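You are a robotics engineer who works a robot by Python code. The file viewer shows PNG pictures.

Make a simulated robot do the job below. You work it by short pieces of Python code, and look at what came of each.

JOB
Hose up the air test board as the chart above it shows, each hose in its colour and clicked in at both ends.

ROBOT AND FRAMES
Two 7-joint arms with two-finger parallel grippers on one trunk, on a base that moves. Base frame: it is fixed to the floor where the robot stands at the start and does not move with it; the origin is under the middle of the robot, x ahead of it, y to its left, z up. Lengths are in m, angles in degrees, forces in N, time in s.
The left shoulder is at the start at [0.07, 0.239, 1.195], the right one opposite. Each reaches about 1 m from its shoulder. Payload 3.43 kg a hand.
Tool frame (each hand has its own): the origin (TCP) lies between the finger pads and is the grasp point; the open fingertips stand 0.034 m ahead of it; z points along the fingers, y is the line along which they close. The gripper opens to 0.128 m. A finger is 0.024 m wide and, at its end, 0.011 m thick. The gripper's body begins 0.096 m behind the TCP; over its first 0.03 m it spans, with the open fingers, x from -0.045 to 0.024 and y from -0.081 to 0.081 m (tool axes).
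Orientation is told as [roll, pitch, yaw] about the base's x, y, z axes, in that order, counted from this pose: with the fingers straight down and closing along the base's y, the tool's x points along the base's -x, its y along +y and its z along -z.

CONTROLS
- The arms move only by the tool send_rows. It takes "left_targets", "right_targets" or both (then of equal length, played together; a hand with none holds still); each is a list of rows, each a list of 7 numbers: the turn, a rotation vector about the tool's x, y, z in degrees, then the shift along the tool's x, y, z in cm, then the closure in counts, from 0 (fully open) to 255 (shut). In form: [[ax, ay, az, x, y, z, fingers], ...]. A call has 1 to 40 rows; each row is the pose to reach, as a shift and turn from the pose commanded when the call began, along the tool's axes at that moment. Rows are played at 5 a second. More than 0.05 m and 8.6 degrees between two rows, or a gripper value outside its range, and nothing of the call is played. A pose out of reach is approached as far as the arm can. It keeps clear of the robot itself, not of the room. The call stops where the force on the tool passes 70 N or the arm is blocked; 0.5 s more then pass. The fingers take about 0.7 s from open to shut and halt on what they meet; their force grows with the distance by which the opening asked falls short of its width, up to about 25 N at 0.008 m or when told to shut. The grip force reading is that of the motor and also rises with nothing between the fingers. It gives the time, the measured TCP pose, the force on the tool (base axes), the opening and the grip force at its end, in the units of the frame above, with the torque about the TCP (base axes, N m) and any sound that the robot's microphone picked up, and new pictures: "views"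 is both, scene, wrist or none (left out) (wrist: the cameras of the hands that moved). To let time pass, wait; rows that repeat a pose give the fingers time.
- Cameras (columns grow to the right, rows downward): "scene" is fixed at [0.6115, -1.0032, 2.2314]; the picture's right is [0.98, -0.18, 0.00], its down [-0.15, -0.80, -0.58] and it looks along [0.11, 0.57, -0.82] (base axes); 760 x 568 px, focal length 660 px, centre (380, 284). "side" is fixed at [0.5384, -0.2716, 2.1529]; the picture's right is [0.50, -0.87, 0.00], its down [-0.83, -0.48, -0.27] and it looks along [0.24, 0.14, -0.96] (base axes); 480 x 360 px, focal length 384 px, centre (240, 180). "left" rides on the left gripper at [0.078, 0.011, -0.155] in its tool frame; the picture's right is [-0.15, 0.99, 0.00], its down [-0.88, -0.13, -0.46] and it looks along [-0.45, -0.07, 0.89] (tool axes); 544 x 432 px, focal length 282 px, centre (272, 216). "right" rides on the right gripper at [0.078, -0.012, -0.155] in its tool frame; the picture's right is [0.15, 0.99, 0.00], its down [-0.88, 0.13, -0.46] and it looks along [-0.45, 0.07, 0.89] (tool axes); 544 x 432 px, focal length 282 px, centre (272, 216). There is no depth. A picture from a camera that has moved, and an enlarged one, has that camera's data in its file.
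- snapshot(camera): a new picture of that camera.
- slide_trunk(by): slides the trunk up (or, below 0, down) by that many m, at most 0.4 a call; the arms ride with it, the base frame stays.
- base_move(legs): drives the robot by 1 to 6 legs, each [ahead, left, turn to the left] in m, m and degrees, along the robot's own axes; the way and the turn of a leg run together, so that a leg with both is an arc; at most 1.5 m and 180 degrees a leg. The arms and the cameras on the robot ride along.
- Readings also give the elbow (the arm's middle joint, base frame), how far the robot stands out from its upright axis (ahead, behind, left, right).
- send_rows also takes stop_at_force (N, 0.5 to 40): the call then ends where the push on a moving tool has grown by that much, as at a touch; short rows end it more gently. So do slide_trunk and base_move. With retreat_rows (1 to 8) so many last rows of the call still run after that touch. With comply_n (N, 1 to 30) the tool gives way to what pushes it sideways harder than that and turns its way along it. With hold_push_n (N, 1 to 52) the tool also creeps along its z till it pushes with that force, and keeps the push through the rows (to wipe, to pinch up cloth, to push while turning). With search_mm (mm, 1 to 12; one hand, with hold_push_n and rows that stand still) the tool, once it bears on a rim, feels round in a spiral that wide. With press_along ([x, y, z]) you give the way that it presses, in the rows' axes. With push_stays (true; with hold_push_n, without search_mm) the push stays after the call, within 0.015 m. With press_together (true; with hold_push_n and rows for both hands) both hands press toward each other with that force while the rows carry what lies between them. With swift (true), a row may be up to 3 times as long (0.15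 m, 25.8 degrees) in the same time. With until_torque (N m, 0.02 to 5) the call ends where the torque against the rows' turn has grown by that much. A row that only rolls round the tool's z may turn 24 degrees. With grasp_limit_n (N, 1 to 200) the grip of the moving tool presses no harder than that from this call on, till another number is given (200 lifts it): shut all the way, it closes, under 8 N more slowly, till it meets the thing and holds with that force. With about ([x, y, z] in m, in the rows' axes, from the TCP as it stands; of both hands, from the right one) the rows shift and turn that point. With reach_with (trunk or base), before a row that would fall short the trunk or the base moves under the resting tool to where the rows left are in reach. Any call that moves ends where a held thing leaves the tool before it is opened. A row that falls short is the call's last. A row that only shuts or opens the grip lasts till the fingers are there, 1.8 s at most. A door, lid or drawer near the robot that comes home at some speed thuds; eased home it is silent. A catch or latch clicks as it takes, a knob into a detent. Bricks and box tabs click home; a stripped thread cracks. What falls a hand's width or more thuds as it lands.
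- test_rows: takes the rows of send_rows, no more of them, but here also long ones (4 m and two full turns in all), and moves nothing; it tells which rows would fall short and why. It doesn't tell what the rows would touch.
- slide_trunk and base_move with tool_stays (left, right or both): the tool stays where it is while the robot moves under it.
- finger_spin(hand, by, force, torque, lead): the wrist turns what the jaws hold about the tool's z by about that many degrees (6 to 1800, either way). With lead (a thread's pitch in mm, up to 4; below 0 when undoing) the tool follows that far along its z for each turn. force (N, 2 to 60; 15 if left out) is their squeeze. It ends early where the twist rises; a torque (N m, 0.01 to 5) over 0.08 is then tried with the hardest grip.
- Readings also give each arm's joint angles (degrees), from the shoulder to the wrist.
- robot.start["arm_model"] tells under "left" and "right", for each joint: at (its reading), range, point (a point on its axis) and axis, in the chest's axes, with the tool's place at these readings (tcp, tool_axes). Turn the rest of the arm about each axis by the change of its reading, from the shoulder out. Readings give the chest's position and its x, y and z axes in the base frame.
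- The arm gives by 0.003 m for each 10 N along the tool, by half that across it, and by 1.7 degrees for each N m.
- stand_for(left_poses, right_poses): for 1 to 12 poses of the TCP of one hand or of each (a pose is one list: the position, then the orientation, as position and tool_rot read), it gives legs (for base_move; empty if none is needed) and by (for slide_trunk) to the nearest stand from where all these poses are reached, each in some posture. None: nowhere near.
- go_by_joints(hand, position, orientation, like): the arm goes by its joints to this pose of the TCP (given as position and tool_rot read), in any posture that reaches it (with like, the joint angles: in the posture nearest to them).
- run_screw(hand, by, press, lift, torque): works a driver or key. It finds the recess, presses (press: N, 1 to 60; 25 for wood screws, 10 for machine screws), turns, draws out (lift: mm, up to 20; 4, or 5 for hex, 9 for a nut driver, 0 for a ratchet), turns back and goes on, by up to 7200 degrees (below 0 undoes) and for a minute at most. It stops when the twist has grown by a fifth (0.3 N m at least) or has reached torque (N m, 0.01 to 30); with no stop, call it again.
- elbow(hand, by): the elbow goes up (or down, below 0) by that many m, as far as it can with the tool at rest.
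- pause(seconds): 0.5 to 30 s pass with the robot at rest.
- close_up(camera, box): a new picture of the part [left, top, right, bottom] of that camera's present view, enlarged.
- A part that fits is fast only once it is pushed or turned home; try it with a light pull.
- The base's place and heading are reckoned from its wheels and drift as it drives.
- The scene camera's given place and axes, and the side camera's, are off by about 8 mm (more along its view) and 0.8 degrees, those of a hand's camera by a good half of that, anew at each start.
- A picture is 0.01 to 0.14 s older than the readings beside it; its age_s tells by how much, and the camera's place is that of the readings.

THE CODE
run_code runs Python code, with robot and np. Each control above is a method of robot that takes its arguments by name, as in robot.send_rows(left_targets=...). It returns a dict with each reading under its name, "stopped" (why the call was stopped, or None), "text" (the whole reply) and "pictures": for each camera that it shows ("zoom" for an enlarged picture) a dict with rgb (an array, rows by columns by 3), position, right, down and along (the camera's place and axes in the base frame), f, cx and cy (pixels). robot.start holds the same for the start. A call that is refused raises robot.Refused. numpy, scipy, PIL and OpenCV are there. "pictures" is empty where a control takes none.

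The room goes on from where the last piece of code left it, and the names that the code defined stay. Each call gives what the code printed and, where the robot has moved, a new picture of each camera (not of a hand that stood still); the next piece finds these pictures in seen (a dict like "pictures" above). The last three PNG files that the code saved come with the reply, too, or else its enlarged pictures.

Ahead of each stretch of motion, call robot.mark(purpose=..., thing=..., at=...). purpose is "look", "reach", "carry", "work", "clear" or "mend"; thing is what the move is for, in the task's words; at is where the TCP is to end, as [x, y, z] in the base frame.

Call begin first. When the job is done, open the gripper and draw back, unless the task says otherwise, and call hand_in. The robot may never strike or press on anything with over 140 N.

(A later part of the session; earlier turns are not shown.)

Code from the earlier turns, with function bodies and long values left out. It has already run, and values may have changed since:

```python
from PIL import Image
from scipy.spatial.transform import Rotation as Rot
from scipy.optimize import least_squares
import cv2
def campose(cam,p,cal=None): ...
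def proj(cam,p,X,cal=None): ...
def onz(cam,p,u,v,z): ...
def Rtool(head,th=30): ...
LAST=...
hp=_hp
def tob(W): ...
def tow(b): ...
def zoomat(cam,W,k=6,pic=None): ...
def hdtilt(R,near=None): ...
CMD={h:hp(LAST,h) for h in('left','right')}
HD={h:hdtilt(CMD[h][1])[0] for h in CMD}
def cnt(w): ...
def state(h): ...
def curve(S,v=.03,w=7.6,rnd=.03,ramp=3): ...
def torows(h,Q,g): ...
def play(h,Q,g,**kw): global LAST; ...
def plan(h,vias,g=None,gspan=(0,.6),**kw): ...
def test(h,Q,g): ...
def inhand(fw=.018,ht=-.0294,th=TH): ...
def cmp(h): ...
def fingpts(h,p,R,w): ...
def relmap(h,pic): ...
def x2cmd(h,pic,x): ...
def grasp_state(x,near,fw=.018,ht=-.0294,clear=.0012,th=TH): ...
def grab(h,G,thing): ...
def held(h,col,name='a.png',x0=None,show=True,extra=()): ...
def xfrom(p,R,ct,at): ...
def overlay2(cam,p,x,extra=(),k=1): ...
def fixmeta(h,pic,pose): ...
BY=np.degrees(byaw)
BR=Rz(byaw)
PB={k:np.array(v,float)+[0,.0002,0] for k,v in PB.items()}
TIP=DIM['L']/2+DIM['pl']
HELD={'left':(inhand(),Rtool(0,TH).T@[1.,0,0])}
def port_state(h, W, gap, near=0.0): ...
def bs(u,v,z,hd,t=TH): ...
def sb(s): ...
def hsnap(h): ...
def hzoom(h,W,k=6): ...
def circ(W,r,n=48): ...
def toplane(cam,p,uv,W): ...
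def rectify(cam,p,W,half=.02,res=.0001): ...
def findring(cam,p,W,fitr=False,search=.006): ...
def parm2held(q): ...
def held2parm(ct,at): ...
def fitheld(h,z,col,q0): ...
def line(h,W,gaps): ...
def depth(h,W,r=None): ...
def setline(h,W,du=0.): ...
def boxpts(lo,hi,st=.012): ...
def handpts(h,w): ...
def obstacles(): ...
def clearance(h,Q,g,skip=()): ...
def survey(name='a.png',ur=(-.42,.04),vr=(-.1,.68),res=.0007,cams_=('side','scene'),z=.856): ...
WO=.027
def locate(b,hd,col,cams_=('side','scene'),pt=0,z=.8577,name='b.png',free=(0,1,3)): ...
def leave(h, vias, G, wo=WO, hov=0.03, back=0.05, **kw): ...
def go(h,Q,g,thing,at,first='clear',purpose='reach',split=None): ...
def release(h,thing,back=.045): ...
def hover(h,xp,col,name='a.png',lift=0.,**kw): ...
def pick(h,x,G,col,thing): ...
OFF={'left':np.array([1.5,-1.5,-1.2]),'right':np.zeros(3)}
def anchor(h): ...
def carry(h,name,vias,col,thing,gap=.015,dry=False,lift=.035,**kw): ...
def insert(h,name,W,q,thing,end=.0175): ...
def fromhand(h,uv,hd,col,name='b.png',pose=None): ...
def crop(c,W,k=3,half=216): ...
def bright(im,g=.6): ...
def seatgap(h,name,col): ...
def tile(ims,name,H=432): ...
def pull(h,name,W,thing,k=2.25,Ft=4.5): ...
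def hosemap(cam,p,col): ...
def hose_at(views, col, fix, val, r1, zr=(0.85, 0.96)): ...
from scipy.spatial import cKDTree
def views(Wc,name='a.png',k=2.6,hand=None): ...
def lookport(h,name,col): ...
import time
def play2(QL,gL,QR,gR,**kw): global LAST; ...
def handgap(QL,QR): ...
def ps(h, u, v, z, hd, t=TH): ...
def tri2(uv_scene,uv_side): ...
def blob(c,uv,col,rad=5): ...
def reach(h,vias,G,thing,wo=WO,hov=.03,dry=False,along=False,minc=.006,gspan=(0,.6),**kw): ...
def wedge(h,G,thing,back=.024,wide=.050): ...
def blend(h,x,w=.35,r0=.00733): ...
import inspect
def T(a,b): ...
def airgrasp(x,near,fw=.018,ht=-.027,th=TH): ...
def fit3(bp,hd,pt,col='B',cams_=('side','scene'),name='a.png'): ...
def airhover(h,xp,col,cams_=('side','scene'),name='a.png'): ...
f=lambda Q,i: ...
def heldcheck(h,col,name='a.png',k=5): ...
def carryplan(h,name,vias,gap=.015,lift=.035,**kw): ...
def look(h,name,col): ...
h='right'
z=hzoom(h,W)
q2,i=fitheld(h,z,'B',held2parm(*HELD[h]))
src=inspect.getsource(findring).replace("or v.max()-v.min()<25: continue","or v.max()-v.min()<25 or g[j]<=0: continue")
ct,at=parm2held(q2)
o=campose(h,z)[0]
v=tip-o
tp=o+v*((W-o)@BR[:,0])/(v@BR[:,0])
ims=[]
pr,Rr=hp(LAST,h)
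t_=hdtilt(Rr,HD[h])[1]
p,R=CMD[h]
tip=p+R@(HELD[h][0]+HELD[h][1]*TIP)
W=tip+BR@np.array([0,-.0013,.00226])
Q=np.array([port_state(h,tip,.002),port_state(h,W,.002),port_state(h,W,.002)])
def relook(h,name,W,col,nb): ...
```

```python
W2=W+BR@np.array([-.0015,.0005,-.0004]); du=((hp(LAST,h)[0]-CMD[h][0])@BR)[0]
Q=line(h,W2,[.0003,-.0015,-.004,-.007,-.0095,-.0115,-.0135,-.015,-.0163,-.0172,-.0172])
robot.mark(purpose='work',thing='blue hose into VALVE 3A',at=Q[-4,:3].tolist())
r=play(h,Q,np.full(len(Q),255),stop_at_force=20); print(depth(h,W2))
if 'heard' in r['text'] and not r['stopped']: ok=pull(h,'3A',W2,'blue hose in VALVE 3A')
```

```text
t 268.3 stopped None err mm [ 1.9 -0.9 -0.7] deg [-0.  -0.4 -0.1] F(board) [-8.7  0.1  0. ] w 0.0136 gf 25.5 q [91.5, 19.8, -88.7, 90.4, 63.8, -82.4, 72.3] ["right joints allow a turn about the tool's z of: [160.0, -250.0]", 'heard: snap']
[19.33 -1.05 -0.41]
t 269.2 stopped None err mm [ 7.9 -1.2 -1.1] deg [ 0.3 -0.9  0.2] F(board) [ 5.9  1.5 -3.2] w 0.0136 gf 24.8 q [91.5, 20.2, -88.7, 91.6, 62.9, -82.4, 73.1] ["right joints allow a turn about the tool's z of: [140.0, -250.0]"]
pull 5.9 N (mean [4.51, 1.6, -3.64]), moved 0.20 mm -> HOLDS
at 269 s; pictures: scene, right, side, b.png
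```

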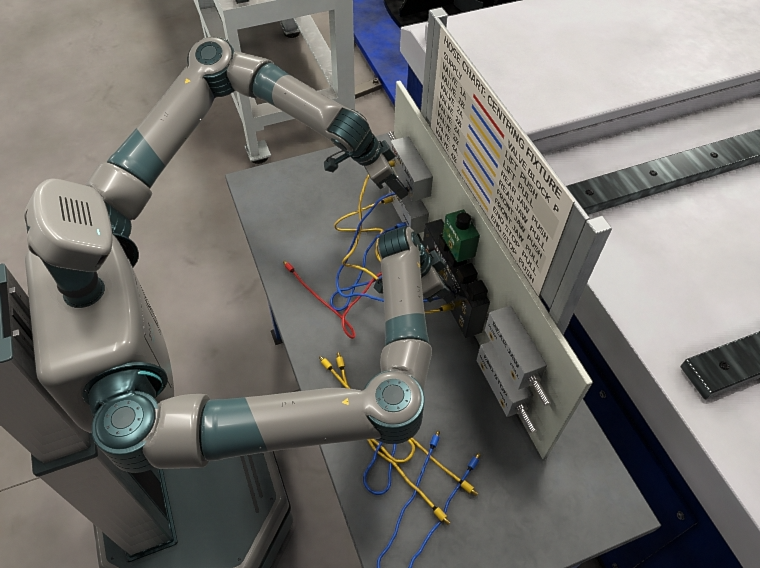

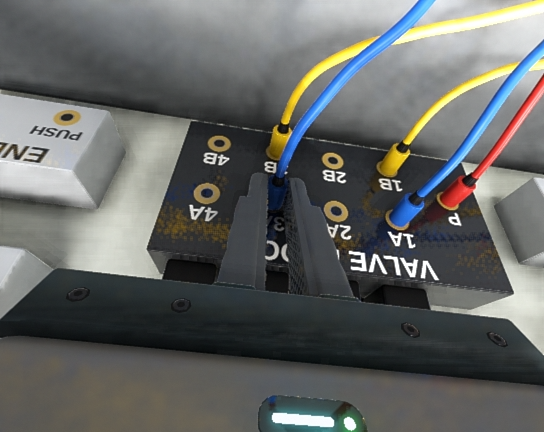

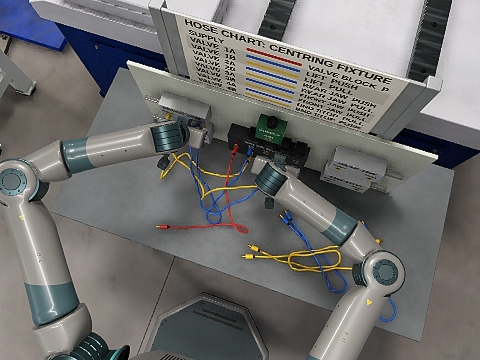

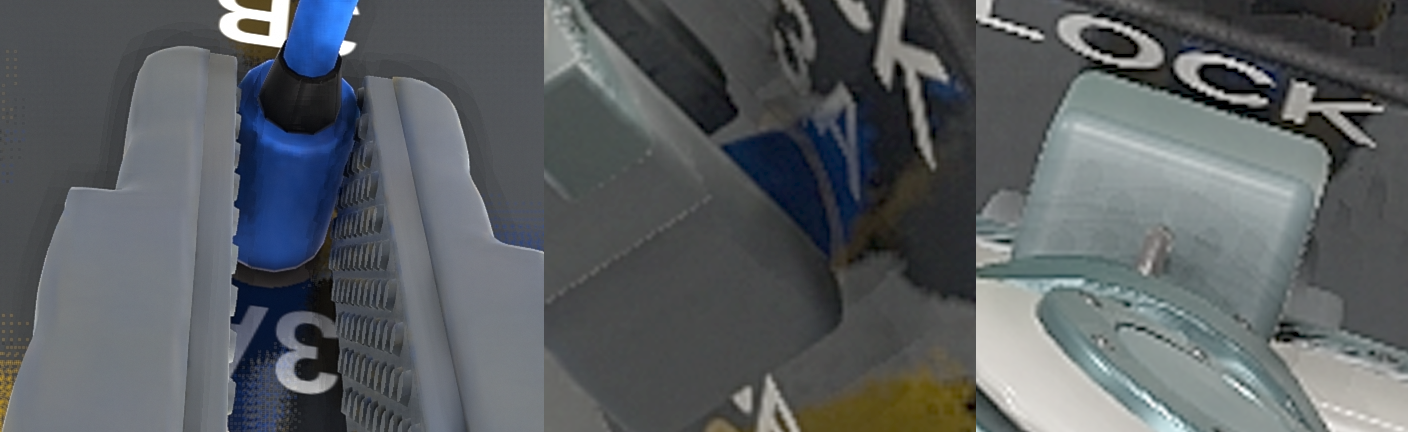

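```python
def seatcal(h,name,col,nb):
    p,R=hp(LAST,h); keep=CMD[h]; CMD[h]=(p,R)
    z=hzoom(h,p+R@HELD[h][0]+BR[:,0]*.01); q,i=fitheld(h,z,col,held2parm(*HELD[h])); ct,at=parm2held(q); front=p+R@(ct+at*.0125)
    obs=[]; o=campose(h,z)[0]
    for n in nb:
        Wn=tow(PB[n]); d,im=findring(h,hzoom(h,Wn),Wn); obs.append((n,d))
    def f(d):
        dR=Rot.from_rotvec(d[3:]*1e-3).as_matrix(); r=[]
        for n,m in obs:
            Wn=tow(PB[name])+BR@d[:3]*1e-3+dR@(tow(PB[n])-tow(PB[name])); v=Wn-o; Wp=o+v*((m['W']-o)@BR[:,0])/(v@BR[:,0]); r+=list(((Wp-m['W'])@BR)[1:]*1000/.1)
        return np.r_[r,d[:3]/10,d[3:]/10]
    s=least_squares(f,np.zeros(6)); d=s.x; CMD[h]=keep
    print([(n,m['inl']) for n,m in obs],'port offset',d[:3].round(2),'rot',np.degrees(d[3:]*1e-3).round(2),'res',np.abs(s.fun[:-6]).max().round(1))
    print('barrel front - nominal port',((front-tow(PB[name]))@BR*1000).round(2),'held',(q[:3]*1000).round(2),q[3:].round(1), 'reading-CMD',((p-keep[0])@BR*1000).round(1))
seatcal('right','3A','B',['4A','4B','2A','2B','EPUSH'])
seatcal('left','FPUSH','B',['AIR','2A','2B'])
```

```text
[('4A', 117), ('4B', 129), ('2A', 86), ('2B', 119), ('EPUSH', 87)] port offset [ 1.58 -1.97 -0.71] rot [0.03 0.84 0.29] res 1.1
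barrel front - nominal port [ 1.32 -1.88 -0.29] held [ 18.18  -0.02 -29.17] [-0.7  0.4] reading-CMD [ 7.9 -1.2 -1.1]
[('AIR', 20), ('2A', 109), ('2B', 63)] port offset [0.51 1.17 0.77] rot [-0.07 -0.01  0.01] res 0.2
barrel front - nominal port [-2.19 -0.51  1.66] held [ 18.22  -0.08 -26.69] [0.1 1. ] reading-CMD [ 0.1  1.6 -0.4]
at 269 s; pictures: 925_zoom.png, 927_zoom.png, 929_zoom.png
```

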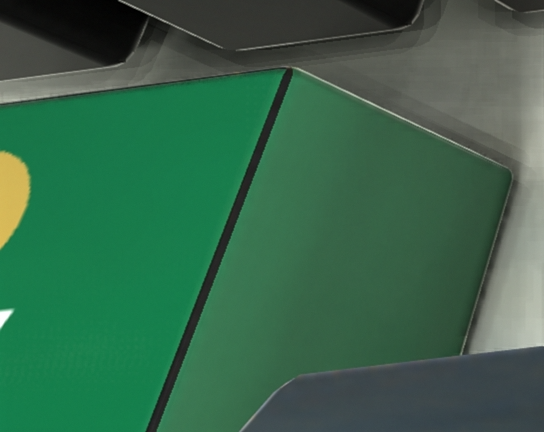

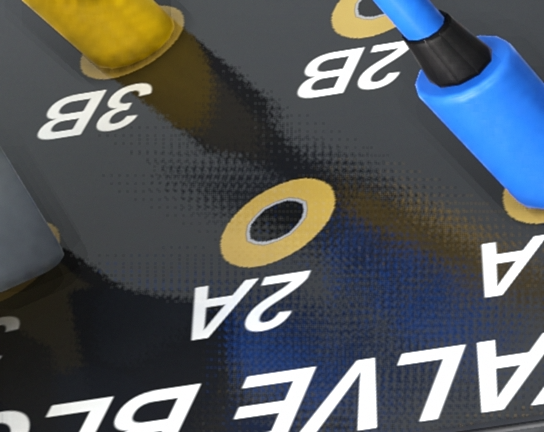

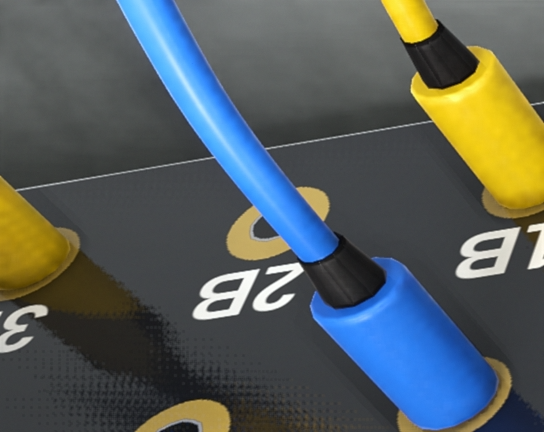

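```python
OFF['right']=np.array([1.4,-.9,0.])
a=zoomat('side',tow([-.265,-.225,.857]),6)['rgb'].astype(np.uint8); Image.fromarray(cv2.resize(a,None,fx=3,fy=3,interpolation=cv2.INTER_CUBIC)).save('a.png')
import glob,os
fs=glob.glob('**/75[0-6]_zoom.png',recursive=True); print(fs, os.getcwd())
```

```text
['pics/752_zoom.png', 'pics/754_zoom.png', 'pics/750_zoom.png', 'pics/756_zoom.png'] /workdir/runs/start0
at 269 s; pictures: a.png
```

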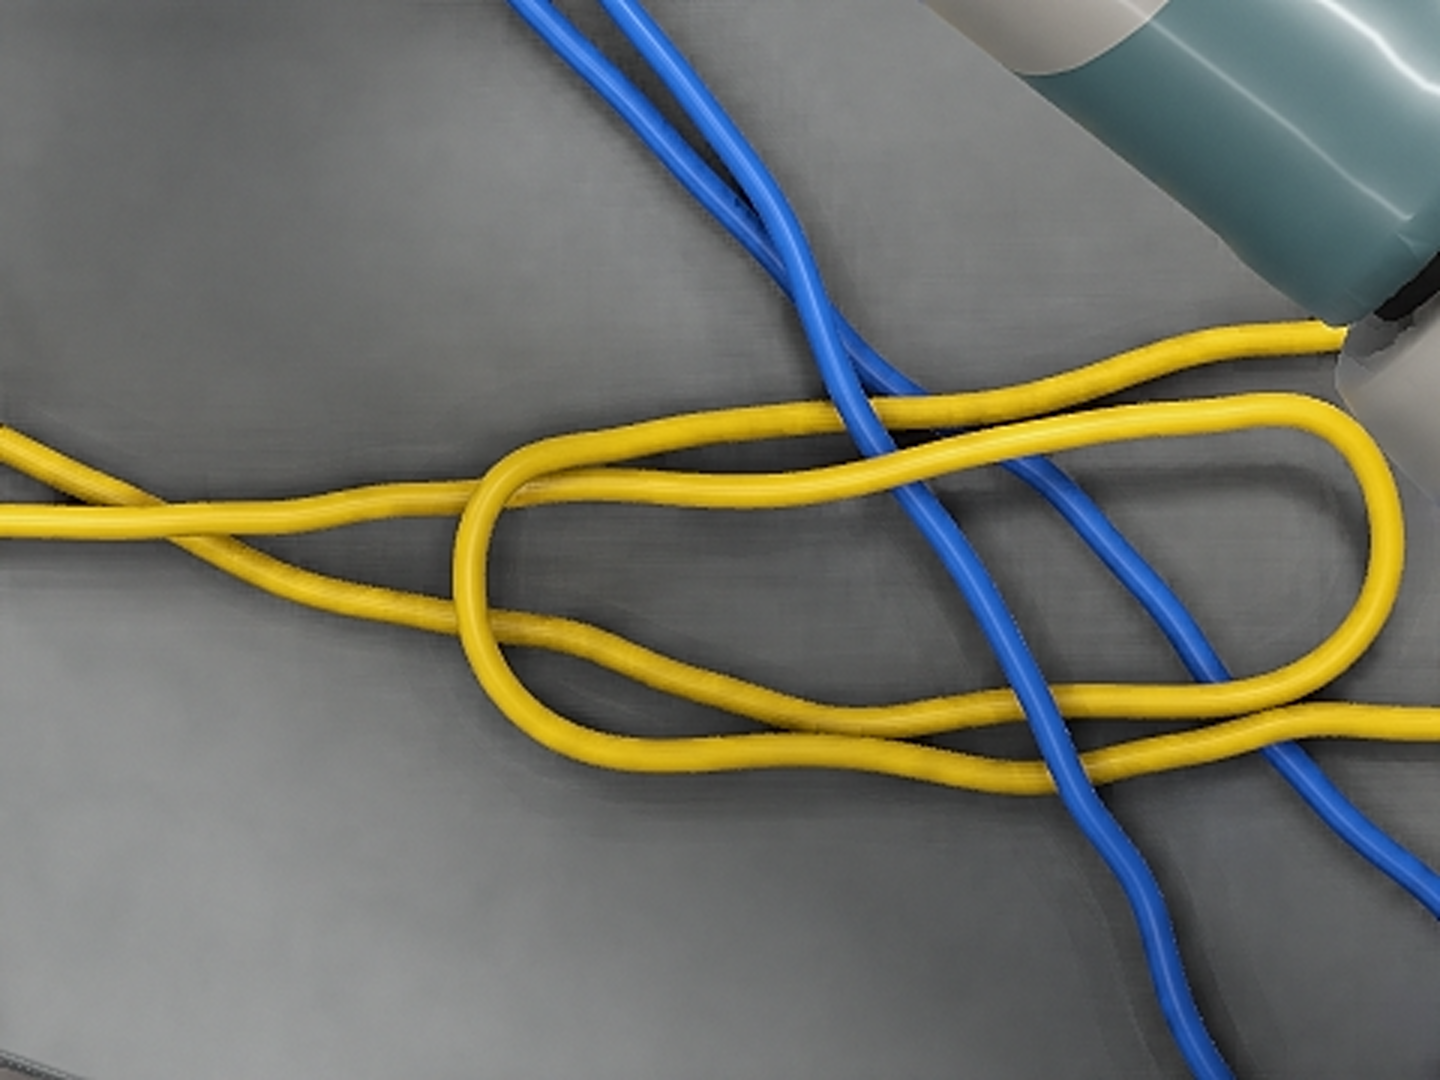

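```python
im=Image.open('pics/756_zoom.png'); print(im.info)
```

```text
{}
at 269 s; pictures: none, as the robot has not moved
```

```python
zs=zoomat('scene',tow([-.3208,-.3328,.8774])); old=dict(zs); old['rgb']=np.array(Image.open('pics/756_zoom.png').convert('RGB'))
sd=zoomat('side',tow([-.245,-.27,.857]),6)
tile([cv2.resize(old['rgb'][60:310,400:700],None,fx=4,fy=4,interpolation=cv2.INTER_CUBIC),cv2.resize(sd['rgb'].astype(np.uint8)[70:320,130:430],None,fx=4,fy=4,interpolation=cv2.INTER_CUBIC)],'a.png',750)
```

```text
at 269 s; pictures: a.png
```

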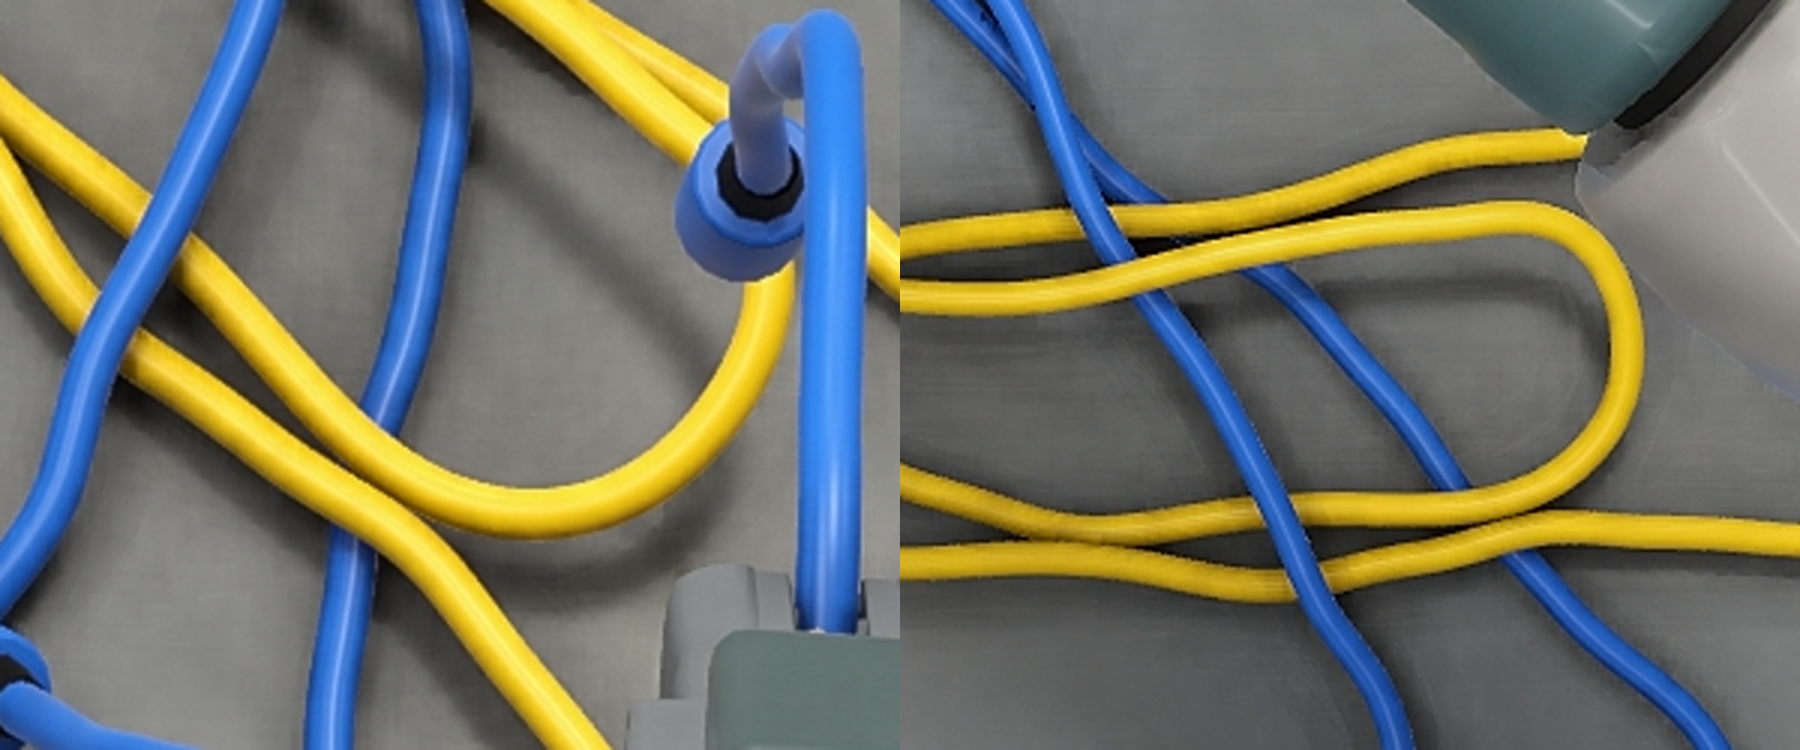

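```python
def curve_tri(A,B,camA,picA,camB,picB):
    # A,B polylines (px) of the same hose; for each point of A the depth at which it falls on B
    from scipy.interpolate import splprep,splev
    B=np.array(splev(np.linspace(0,1,600),splprep(np.array(B,float).T,s=0,k=min(3,len(B)-1))[0])).T; t=cKDTree(B); out=[]
    for a in A:
        zz=np.arange(.85,.90,.00025); P=np.array([onz(camA,picA,*a,z_) for z_ in zz]); d=t.query(proj(camB,picB,P))[0]; j=d.argmin(); print(tob(P[j]).round(4),round(d[j],2),'sens',round(abs(d[min(j+8,len(d)-1)]-d[j]),1))
sc=lambda P:[(400+x_/3,60+y_/3) for x_,y_ in P]; si=lambda P:[(130+(x_-900)/3,70+y_/3) for x_,y_ in P]
curve_tri(si([(1400,228),(1450,221),(1500,216),(1626,345),(1610,420),(1560,478),(1480,503),(1400,508),(1340,508)]),sc([(480,-30),(560,30),(620,83),(690,140),(750,200),(772,290),(745,385),(680,462),(610,500),(540,514),(460,500),(390,458),(310,392),(250,325),(200,272)]),'side',sd,'scene',old)
print('Y4b'); curve_tri(si([(1380,166),(1440,150),(1500,146)]),sc([(560,-5),(620,35),(680,75),(725,103),(800,165),(885,245)]),'side',sd,'scene',old)
```

```text
[-0.2202 -0.2907  0.876 ] 0.15 sens 1.1
[-0.216  -0.2989  0.8762] 0.14 sens 1.5
[-0.2125 -0.3069  0.8782] 0.18 sens 1.5
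[-0.226  -0.3366  0.8687] 0.13 sens 2.7
[-0.2395 -0.3379  0.8657] 0.3 sens 2.6
[-0.2521 -0.3324  0.8635] 0.17 sens 2.2
[-0.2609 -0.3202  0.8615] 0.21 sens 1.3
[-0.2661 -0.3072  0.8585] 0.16 sens 1.1
[-0.2697 -0.2968  0.8587] 0.13 sens 1.1
Y4b
[-0.2069 -0.288   0.8547] 0.11 sens 1.7
[-0.2004 -0.2978  0.8542] 0.12 sens 1.4
[-0.1962 -0.308   0.855 ] 0.08 sens 1.2
at 269 s; pictures: none, as the robot has not moved
```

```python
def relrows(h):
    anchor(h); s=state(h); bk=np.r_[-CMD[h][1][:,2],0,0]; return np.array([s,s+bk*.007,s+bk*.025]),s+bk*.07
# the right hand's bookkeeping is off by about 6 mm; the light pull still deflects both by about 2 mm
Q0R,uR=relrows('right'); Q0L,uL=relrows('left')
for hh in('left','right'): CMD[hh]=(CMD[hh][0]-BR[:,0]*.002,CMD[hh][1])
Wg=tow([-.218,-.295,.876]); Rg=Rtool(115+BY,33); G=np.array([*(Wg-Rg[:,2]*.027),115+BY,33]); print(sb(G))
QR=np.vstack([Q0R,curve([Q0R[-1],uR,bs(-.15,-.2,1.06,50,30),G+[0,0,.075,-8,0],G+[0,0,.035,0,0]],v=.03)]); gR=np.full(len(QR),cnt(.02)); gR[:6]=cnt(WO)
QL=np.vstack([Q0L,curve([Q0L[-1],uL,bs(-.17,.15,1.15,25,12)],v=.02)]); gL=np.full(len(QL),cnt(.034)); gL[:4]=cnt(WO)
clearance('right',QR[3:],gR[3:]); clearance('left',QL[3:],gL[3:]); print(handgap(QL,QR))
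robot.mark(purpose='reach',thing='yellow hose (4B - END STOP PUSH), to lift it out of the weave',at=G[:3].tolist())
r=play2(QL,gL,QR,gR)
```

```text
[ -0.2118  -0.3083   0.8986 115.      33.    ]
near: {'valve': (0.0178, 0), 'plug3A': (0.0141, 0)}
near: {'cyl11.0': (0.0198, 0), 'plugFPUSH': (0.0117, 0)}
0.13737979270549092
23 every row is in reach
left err [ 6.5 -1.7 -2.3] F [0.0, -0.1, 1.1] w 0.0337 q [122.3, 30.6, -106.7, 102.9, 104.6, -85.6, 92.9]
right err [-1.6  1.6 -0.5] F [-0.1, 0.6, -0.7] w 0.0197 q [75.6, 58.5, -78.8, 94.8, 114.7, -83.3, -81.6]
stopped None 275.1 []
at 275 s; pictures: scene, right, left, side
```

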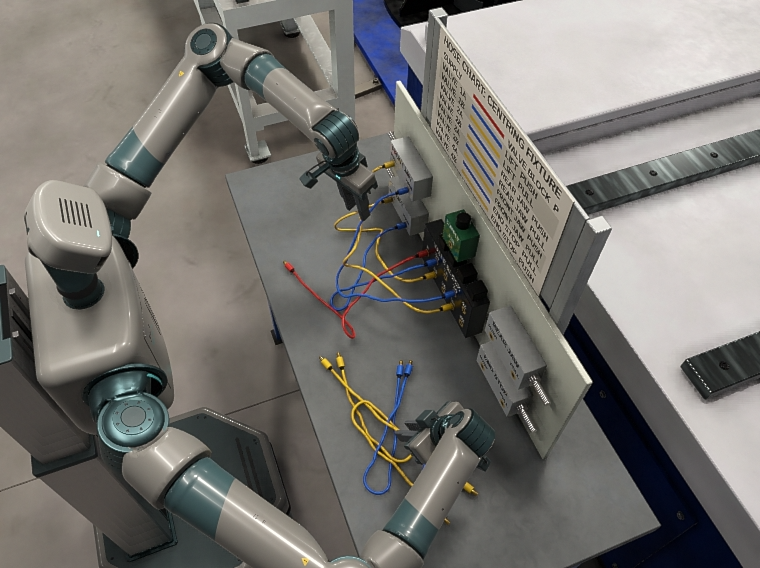

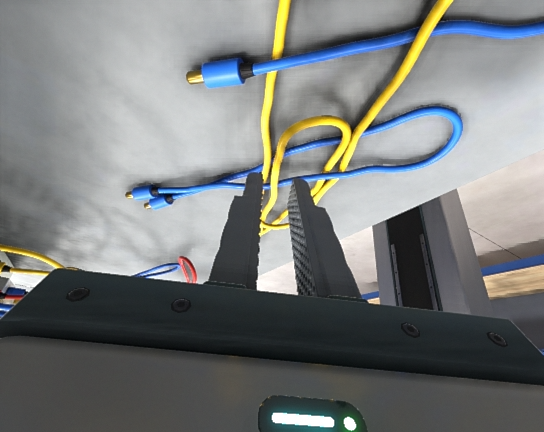

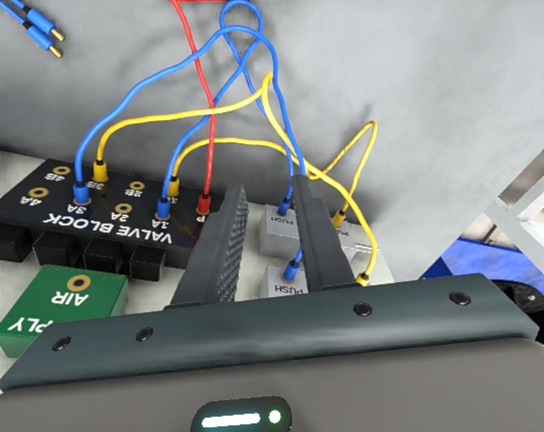

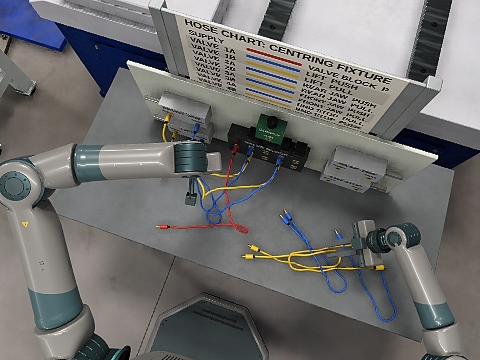

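```python
h='right'; anchor('left')
z=hzoom(h,Wg,4); im=z['rgb'].astype(np.uint8).copy(); k=2; im=cv2.resize(im,None,fx=k,fy=k,interpolation=cv2.INTER_CUBIC)
for b in([-.2202,-.2907,.876],[-.216,-.2989,.8762],[-.2125,-.3069,.8782],[-.226,-.3366,.8687],[-.2395,-.3379,.8657],[-.2521,-.3324,.8635]):
    cv2.circle(im,tuple(int(v*k) for v in proj(h,z,tow(b))),4,(255,0,255),-1)
for P in fingpts(h,G[:3],Rg,.018)+fingpts(h,G[:3],Rg,.04): cv2.drawMarker(im,tuple(int(v*k) for v in proj(h,z,P)),(0,255,0),0,12)
Image.fromarray(im).save('a.png')
```

```text
at 275 s; pictures: a.png
```

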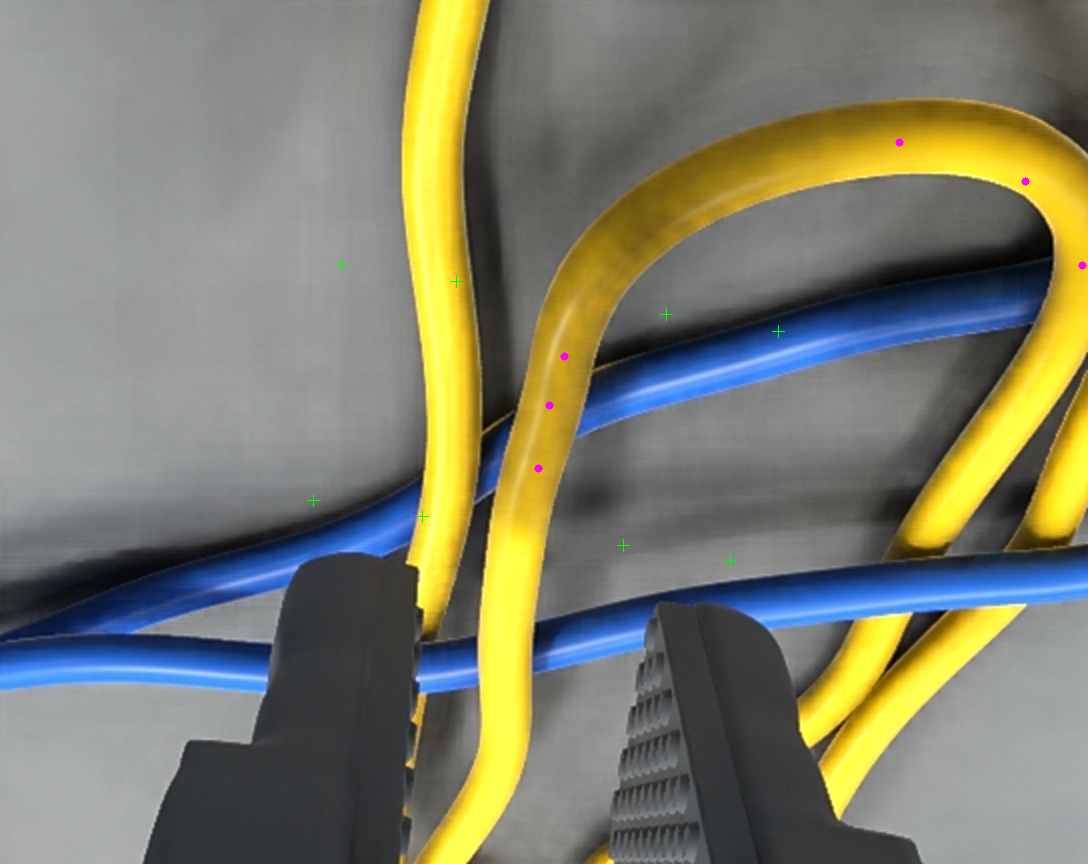

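```python
r=grab(h,G,'yellow hose (4B - END STOP PUSH), to lift it out of the weave'); assert .004<r['right_width']<.007
S1=bs(-.24,-.31,1.05,110,36); Q,g=plan(h,[G+[0,0,.05,0,0],S1],v=.014,ramp=2)
robot.mark(purpose='carry',thing='yellow hose: lift it out of the weave',at=S1[:3].tolist()); r=play(h,Q,g)
views(tow([-.26,-.22,.9]),'a.png',3)
```

```text
t 276.9 stopped None err mm [0.2 2.  0.5] deg [ 0.2 -0.3  0.1] F(board) [ 0.9 -0.3  0. ] w 0.0052 gf 24.8 q [73.2, 57.9, -80.5, 93.4, 113.5, -80.4, -84.1] ["right joints allow a turn about the tool's z of: [280.0, -90.0]"]
t 280.1 stopped None err mm [-1.8  1.2 -0.1] deg [ 0.  -0.6  0.3] F(board) [-0.2 -1.  -1.4] w 0.0052 gf 24.8 q [83.5, 63.4, -74.0, 101.3, 122.6, -88.4, -70.3] ["right joints allow a turn about the tool's z of: [250.0, -100.0]"]
at 280 s; pictures: scene, right, side, a.png
```

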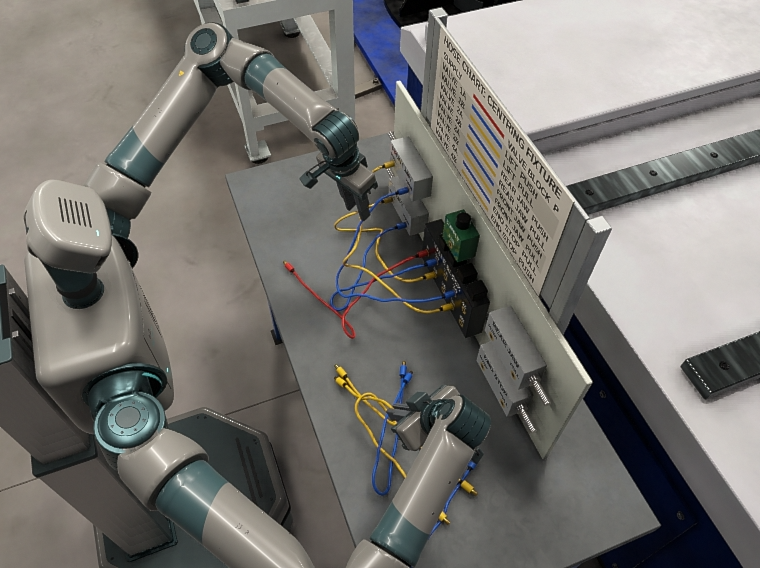

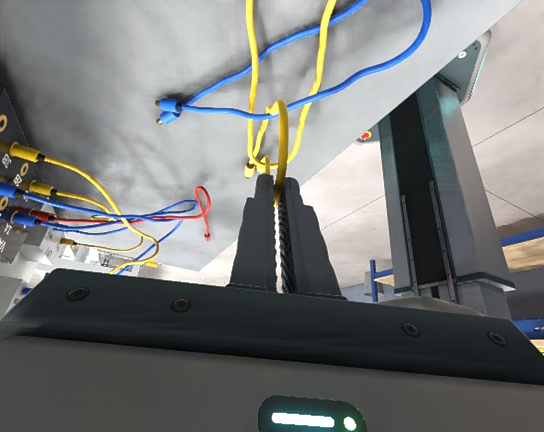

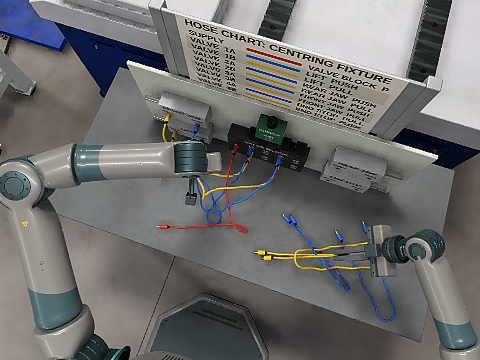

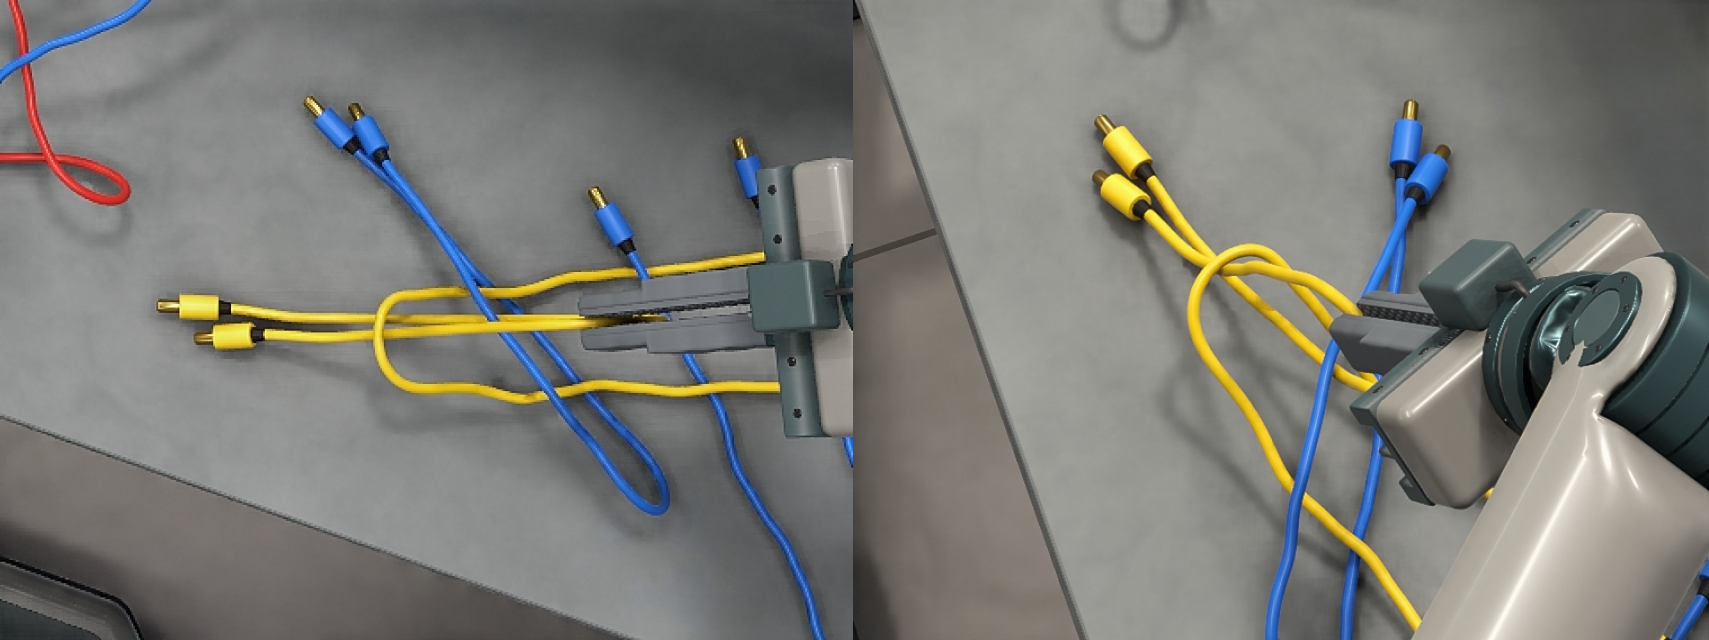

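```python
S1=bs(-.235,-.345,1.125,110,36); Q,g=plan(h,[S1],v=.012,ramp=2)
robot.mark(purpose='carry',thing='yellow hose: lift it out of the weave',at=S1[:3].tolist()); r=play(h,Q,g)
views(tow([-.26,-.22,.92]),'a.png',3)
```

```text
t 282.3 stopped None err mm [-2.2  3.  -1.2] deg [ 0.  -0.6  0.2] F(board) [ 0.5  0.6 -1. ] w 0.0052 gf 25.4 q [89.6, 63.5, -70.8, 95.4, 126.5, -97.9, -70.0] ["right joints allow a turn about the tool's z of: [260.0, -110.0]"]
at 283 s; pictures: scene, right, side, a.png
```

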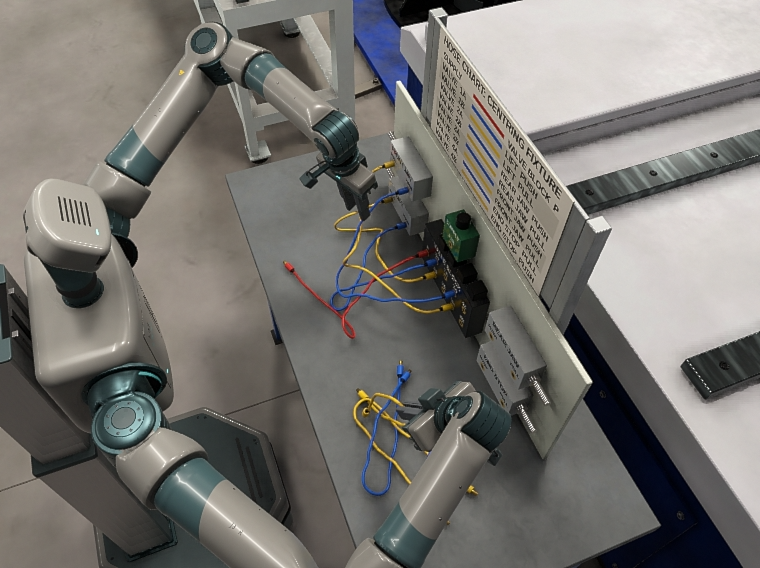

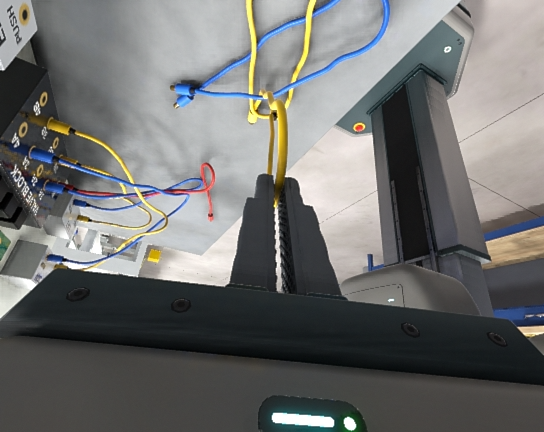

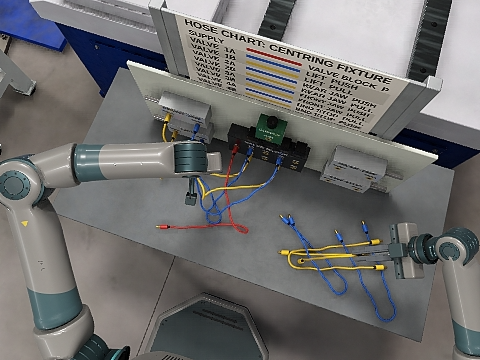

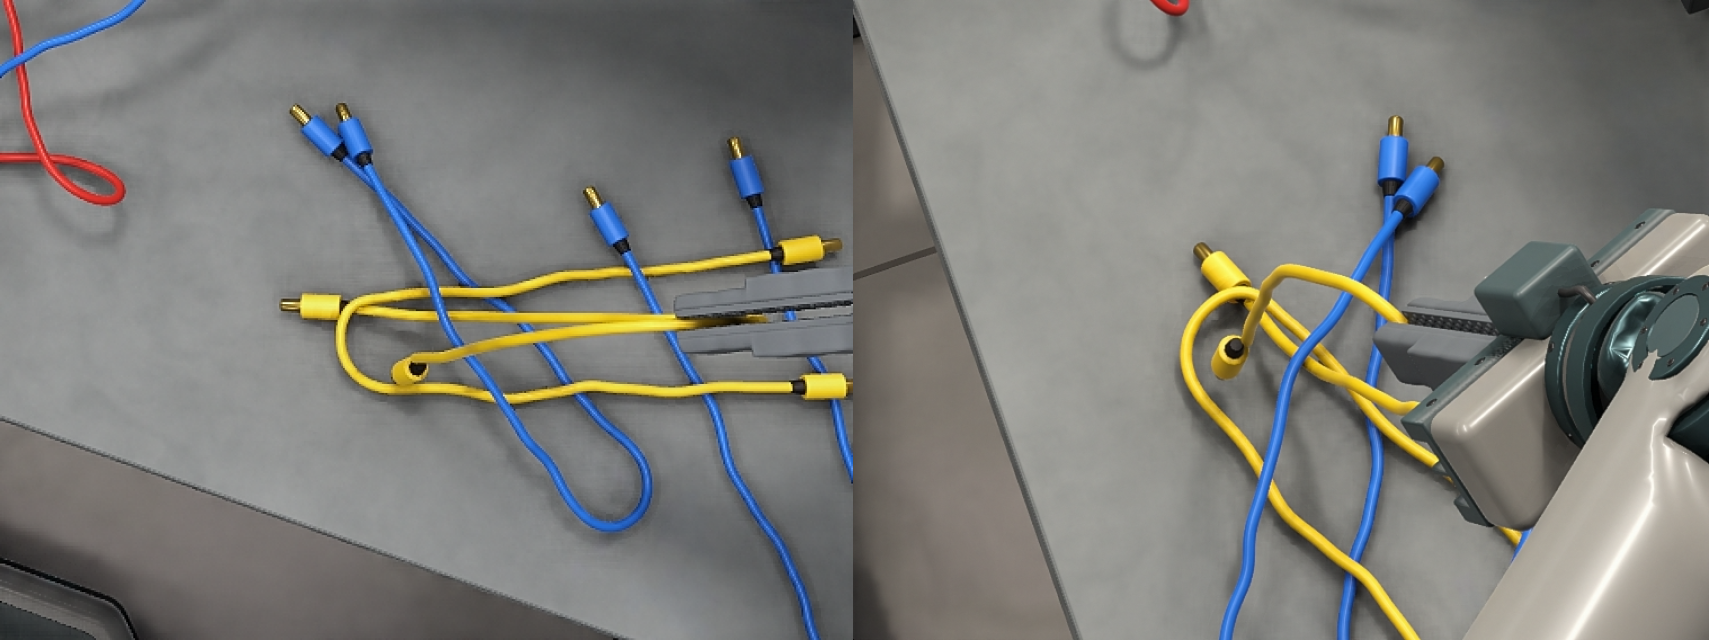

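```python
S1=bs(-.235,-.365,1.20,110,36); Q,g=plan(h,[S1],v=.012,ramp=2)
robot.mark(purpose='carry',thing='yellow hose: lift it out of the weave',at=S1[:3].tolist()); r=play(h,Q,g)
views(tow([-.26,-.24,.92]),'a.png',3)
```

```text
t 284.8 stopped None err mm [-2.5  2.  -1.1] deg [-0.1 -0.8  0.2] F(board) [ 0.1 -0.4 -0.5] w 0.0052 gf 24.8 q [97.2, 61.8, -69.4, 89.1, 130.0, -106.4, -67.7] ["right joints allow a turn about the tool's z of: [260.0, -110.0]"]
at 285 s; pictures: scene, right, side, a.png
```

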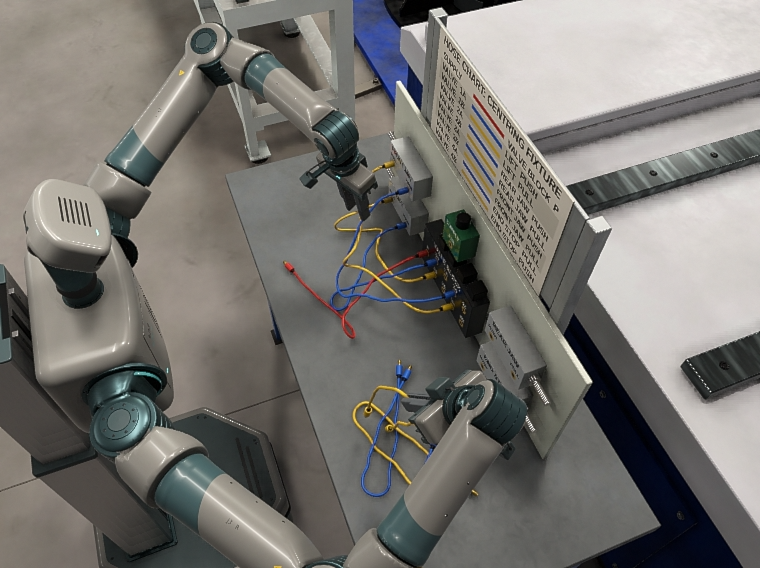

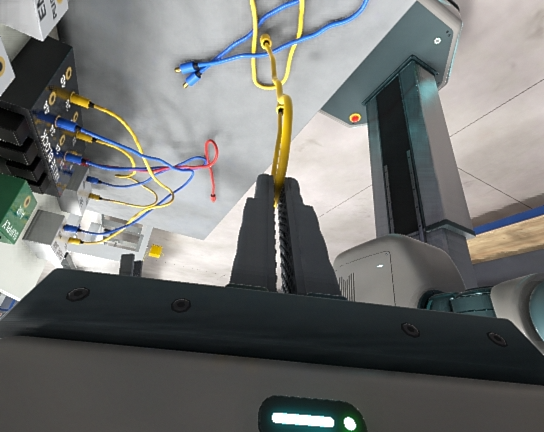

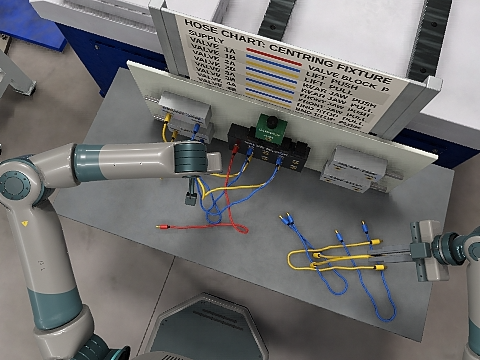

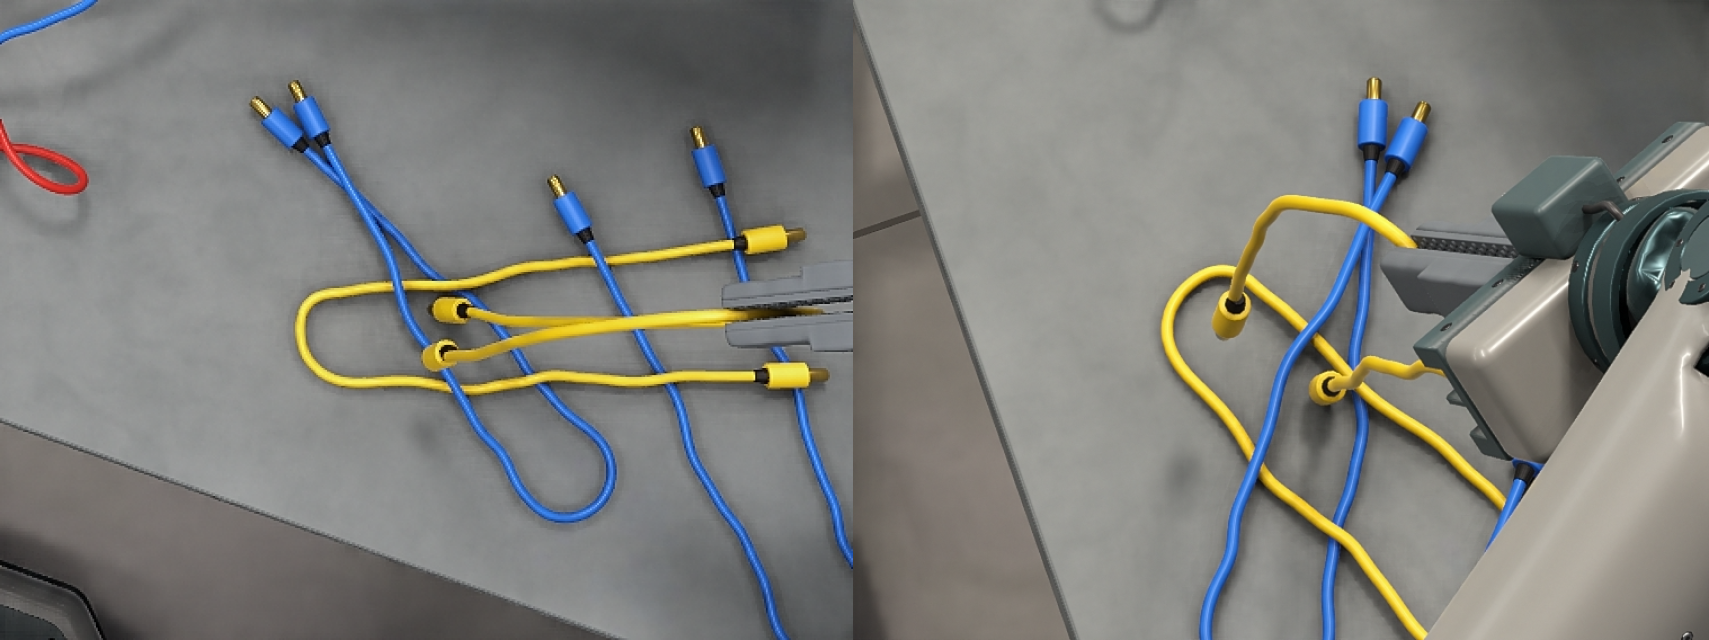

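```python
sR=state('right'); SR=bs(-.31,-.19,1.25,0,36)
QR,gR=plan('right',[sR+[0,0,.05,-3,0],SR],v=.02,w=5.5,ramp=4,rnd=.04)
xp=np.array([*tow([-.289,-.185,.912]),82+BY,-86]); G=airgrasp(xp,BY+80); H=G-np.r_[Rtool(*G[3:])[:,2]*.085,0,0]
QL,gL=plan('left',[bs(-.23,.04,1.07,60,-30),H],g=cnt(.034),v=.016,w=4.2)
QL=np.vstack([np.repeat(state('left')[None],max(0,len(QR)-len(QL)),0),QL]); gL=np.full(len(QL),cnt(.034))
print(len(QL),len(QR),handgap(QL,QR)); clearance('left',QL,gL); clearance('right',QR,gR)
robot.mark(purpose='reach',thing='yellow hose, first plug (4B - END STOP PUSH)',at=G[:3].tolist())
r=play2(QL,gL,QR,gR); time.sleep(3)
Wc=tow([-.27,-.19,1.02]); SN={'side':zoomat('side',Wc,2.6),'scene':zoomat('scene',Wc,4)}
tile([SN['side']['rgb'].astype(np.uint8),SN['scene']['rgb'].astype(np.uint8)],'a.png',700)
```

```text
27 26 0.14981203147425579
near: {}
near: {}
27 every row is in reach
left err [-2.1 -0.7  1.4] F [-0.1, 0.2, 0.0] w 0.0337 q [94.4, 29.8, -109.0, 114.7, 118.3, -20.8, 142.3]
right err [-3.3  1.7 -1.6] F [0.7, -0.6, 0.1] w 0.0052 q [128.1, 45.0, -81.4, 137.1, 97.9, -95.8, 92.4]
stopped None 291.8 []
at 295 s; pictures: scene, right, left, side, a.png
```

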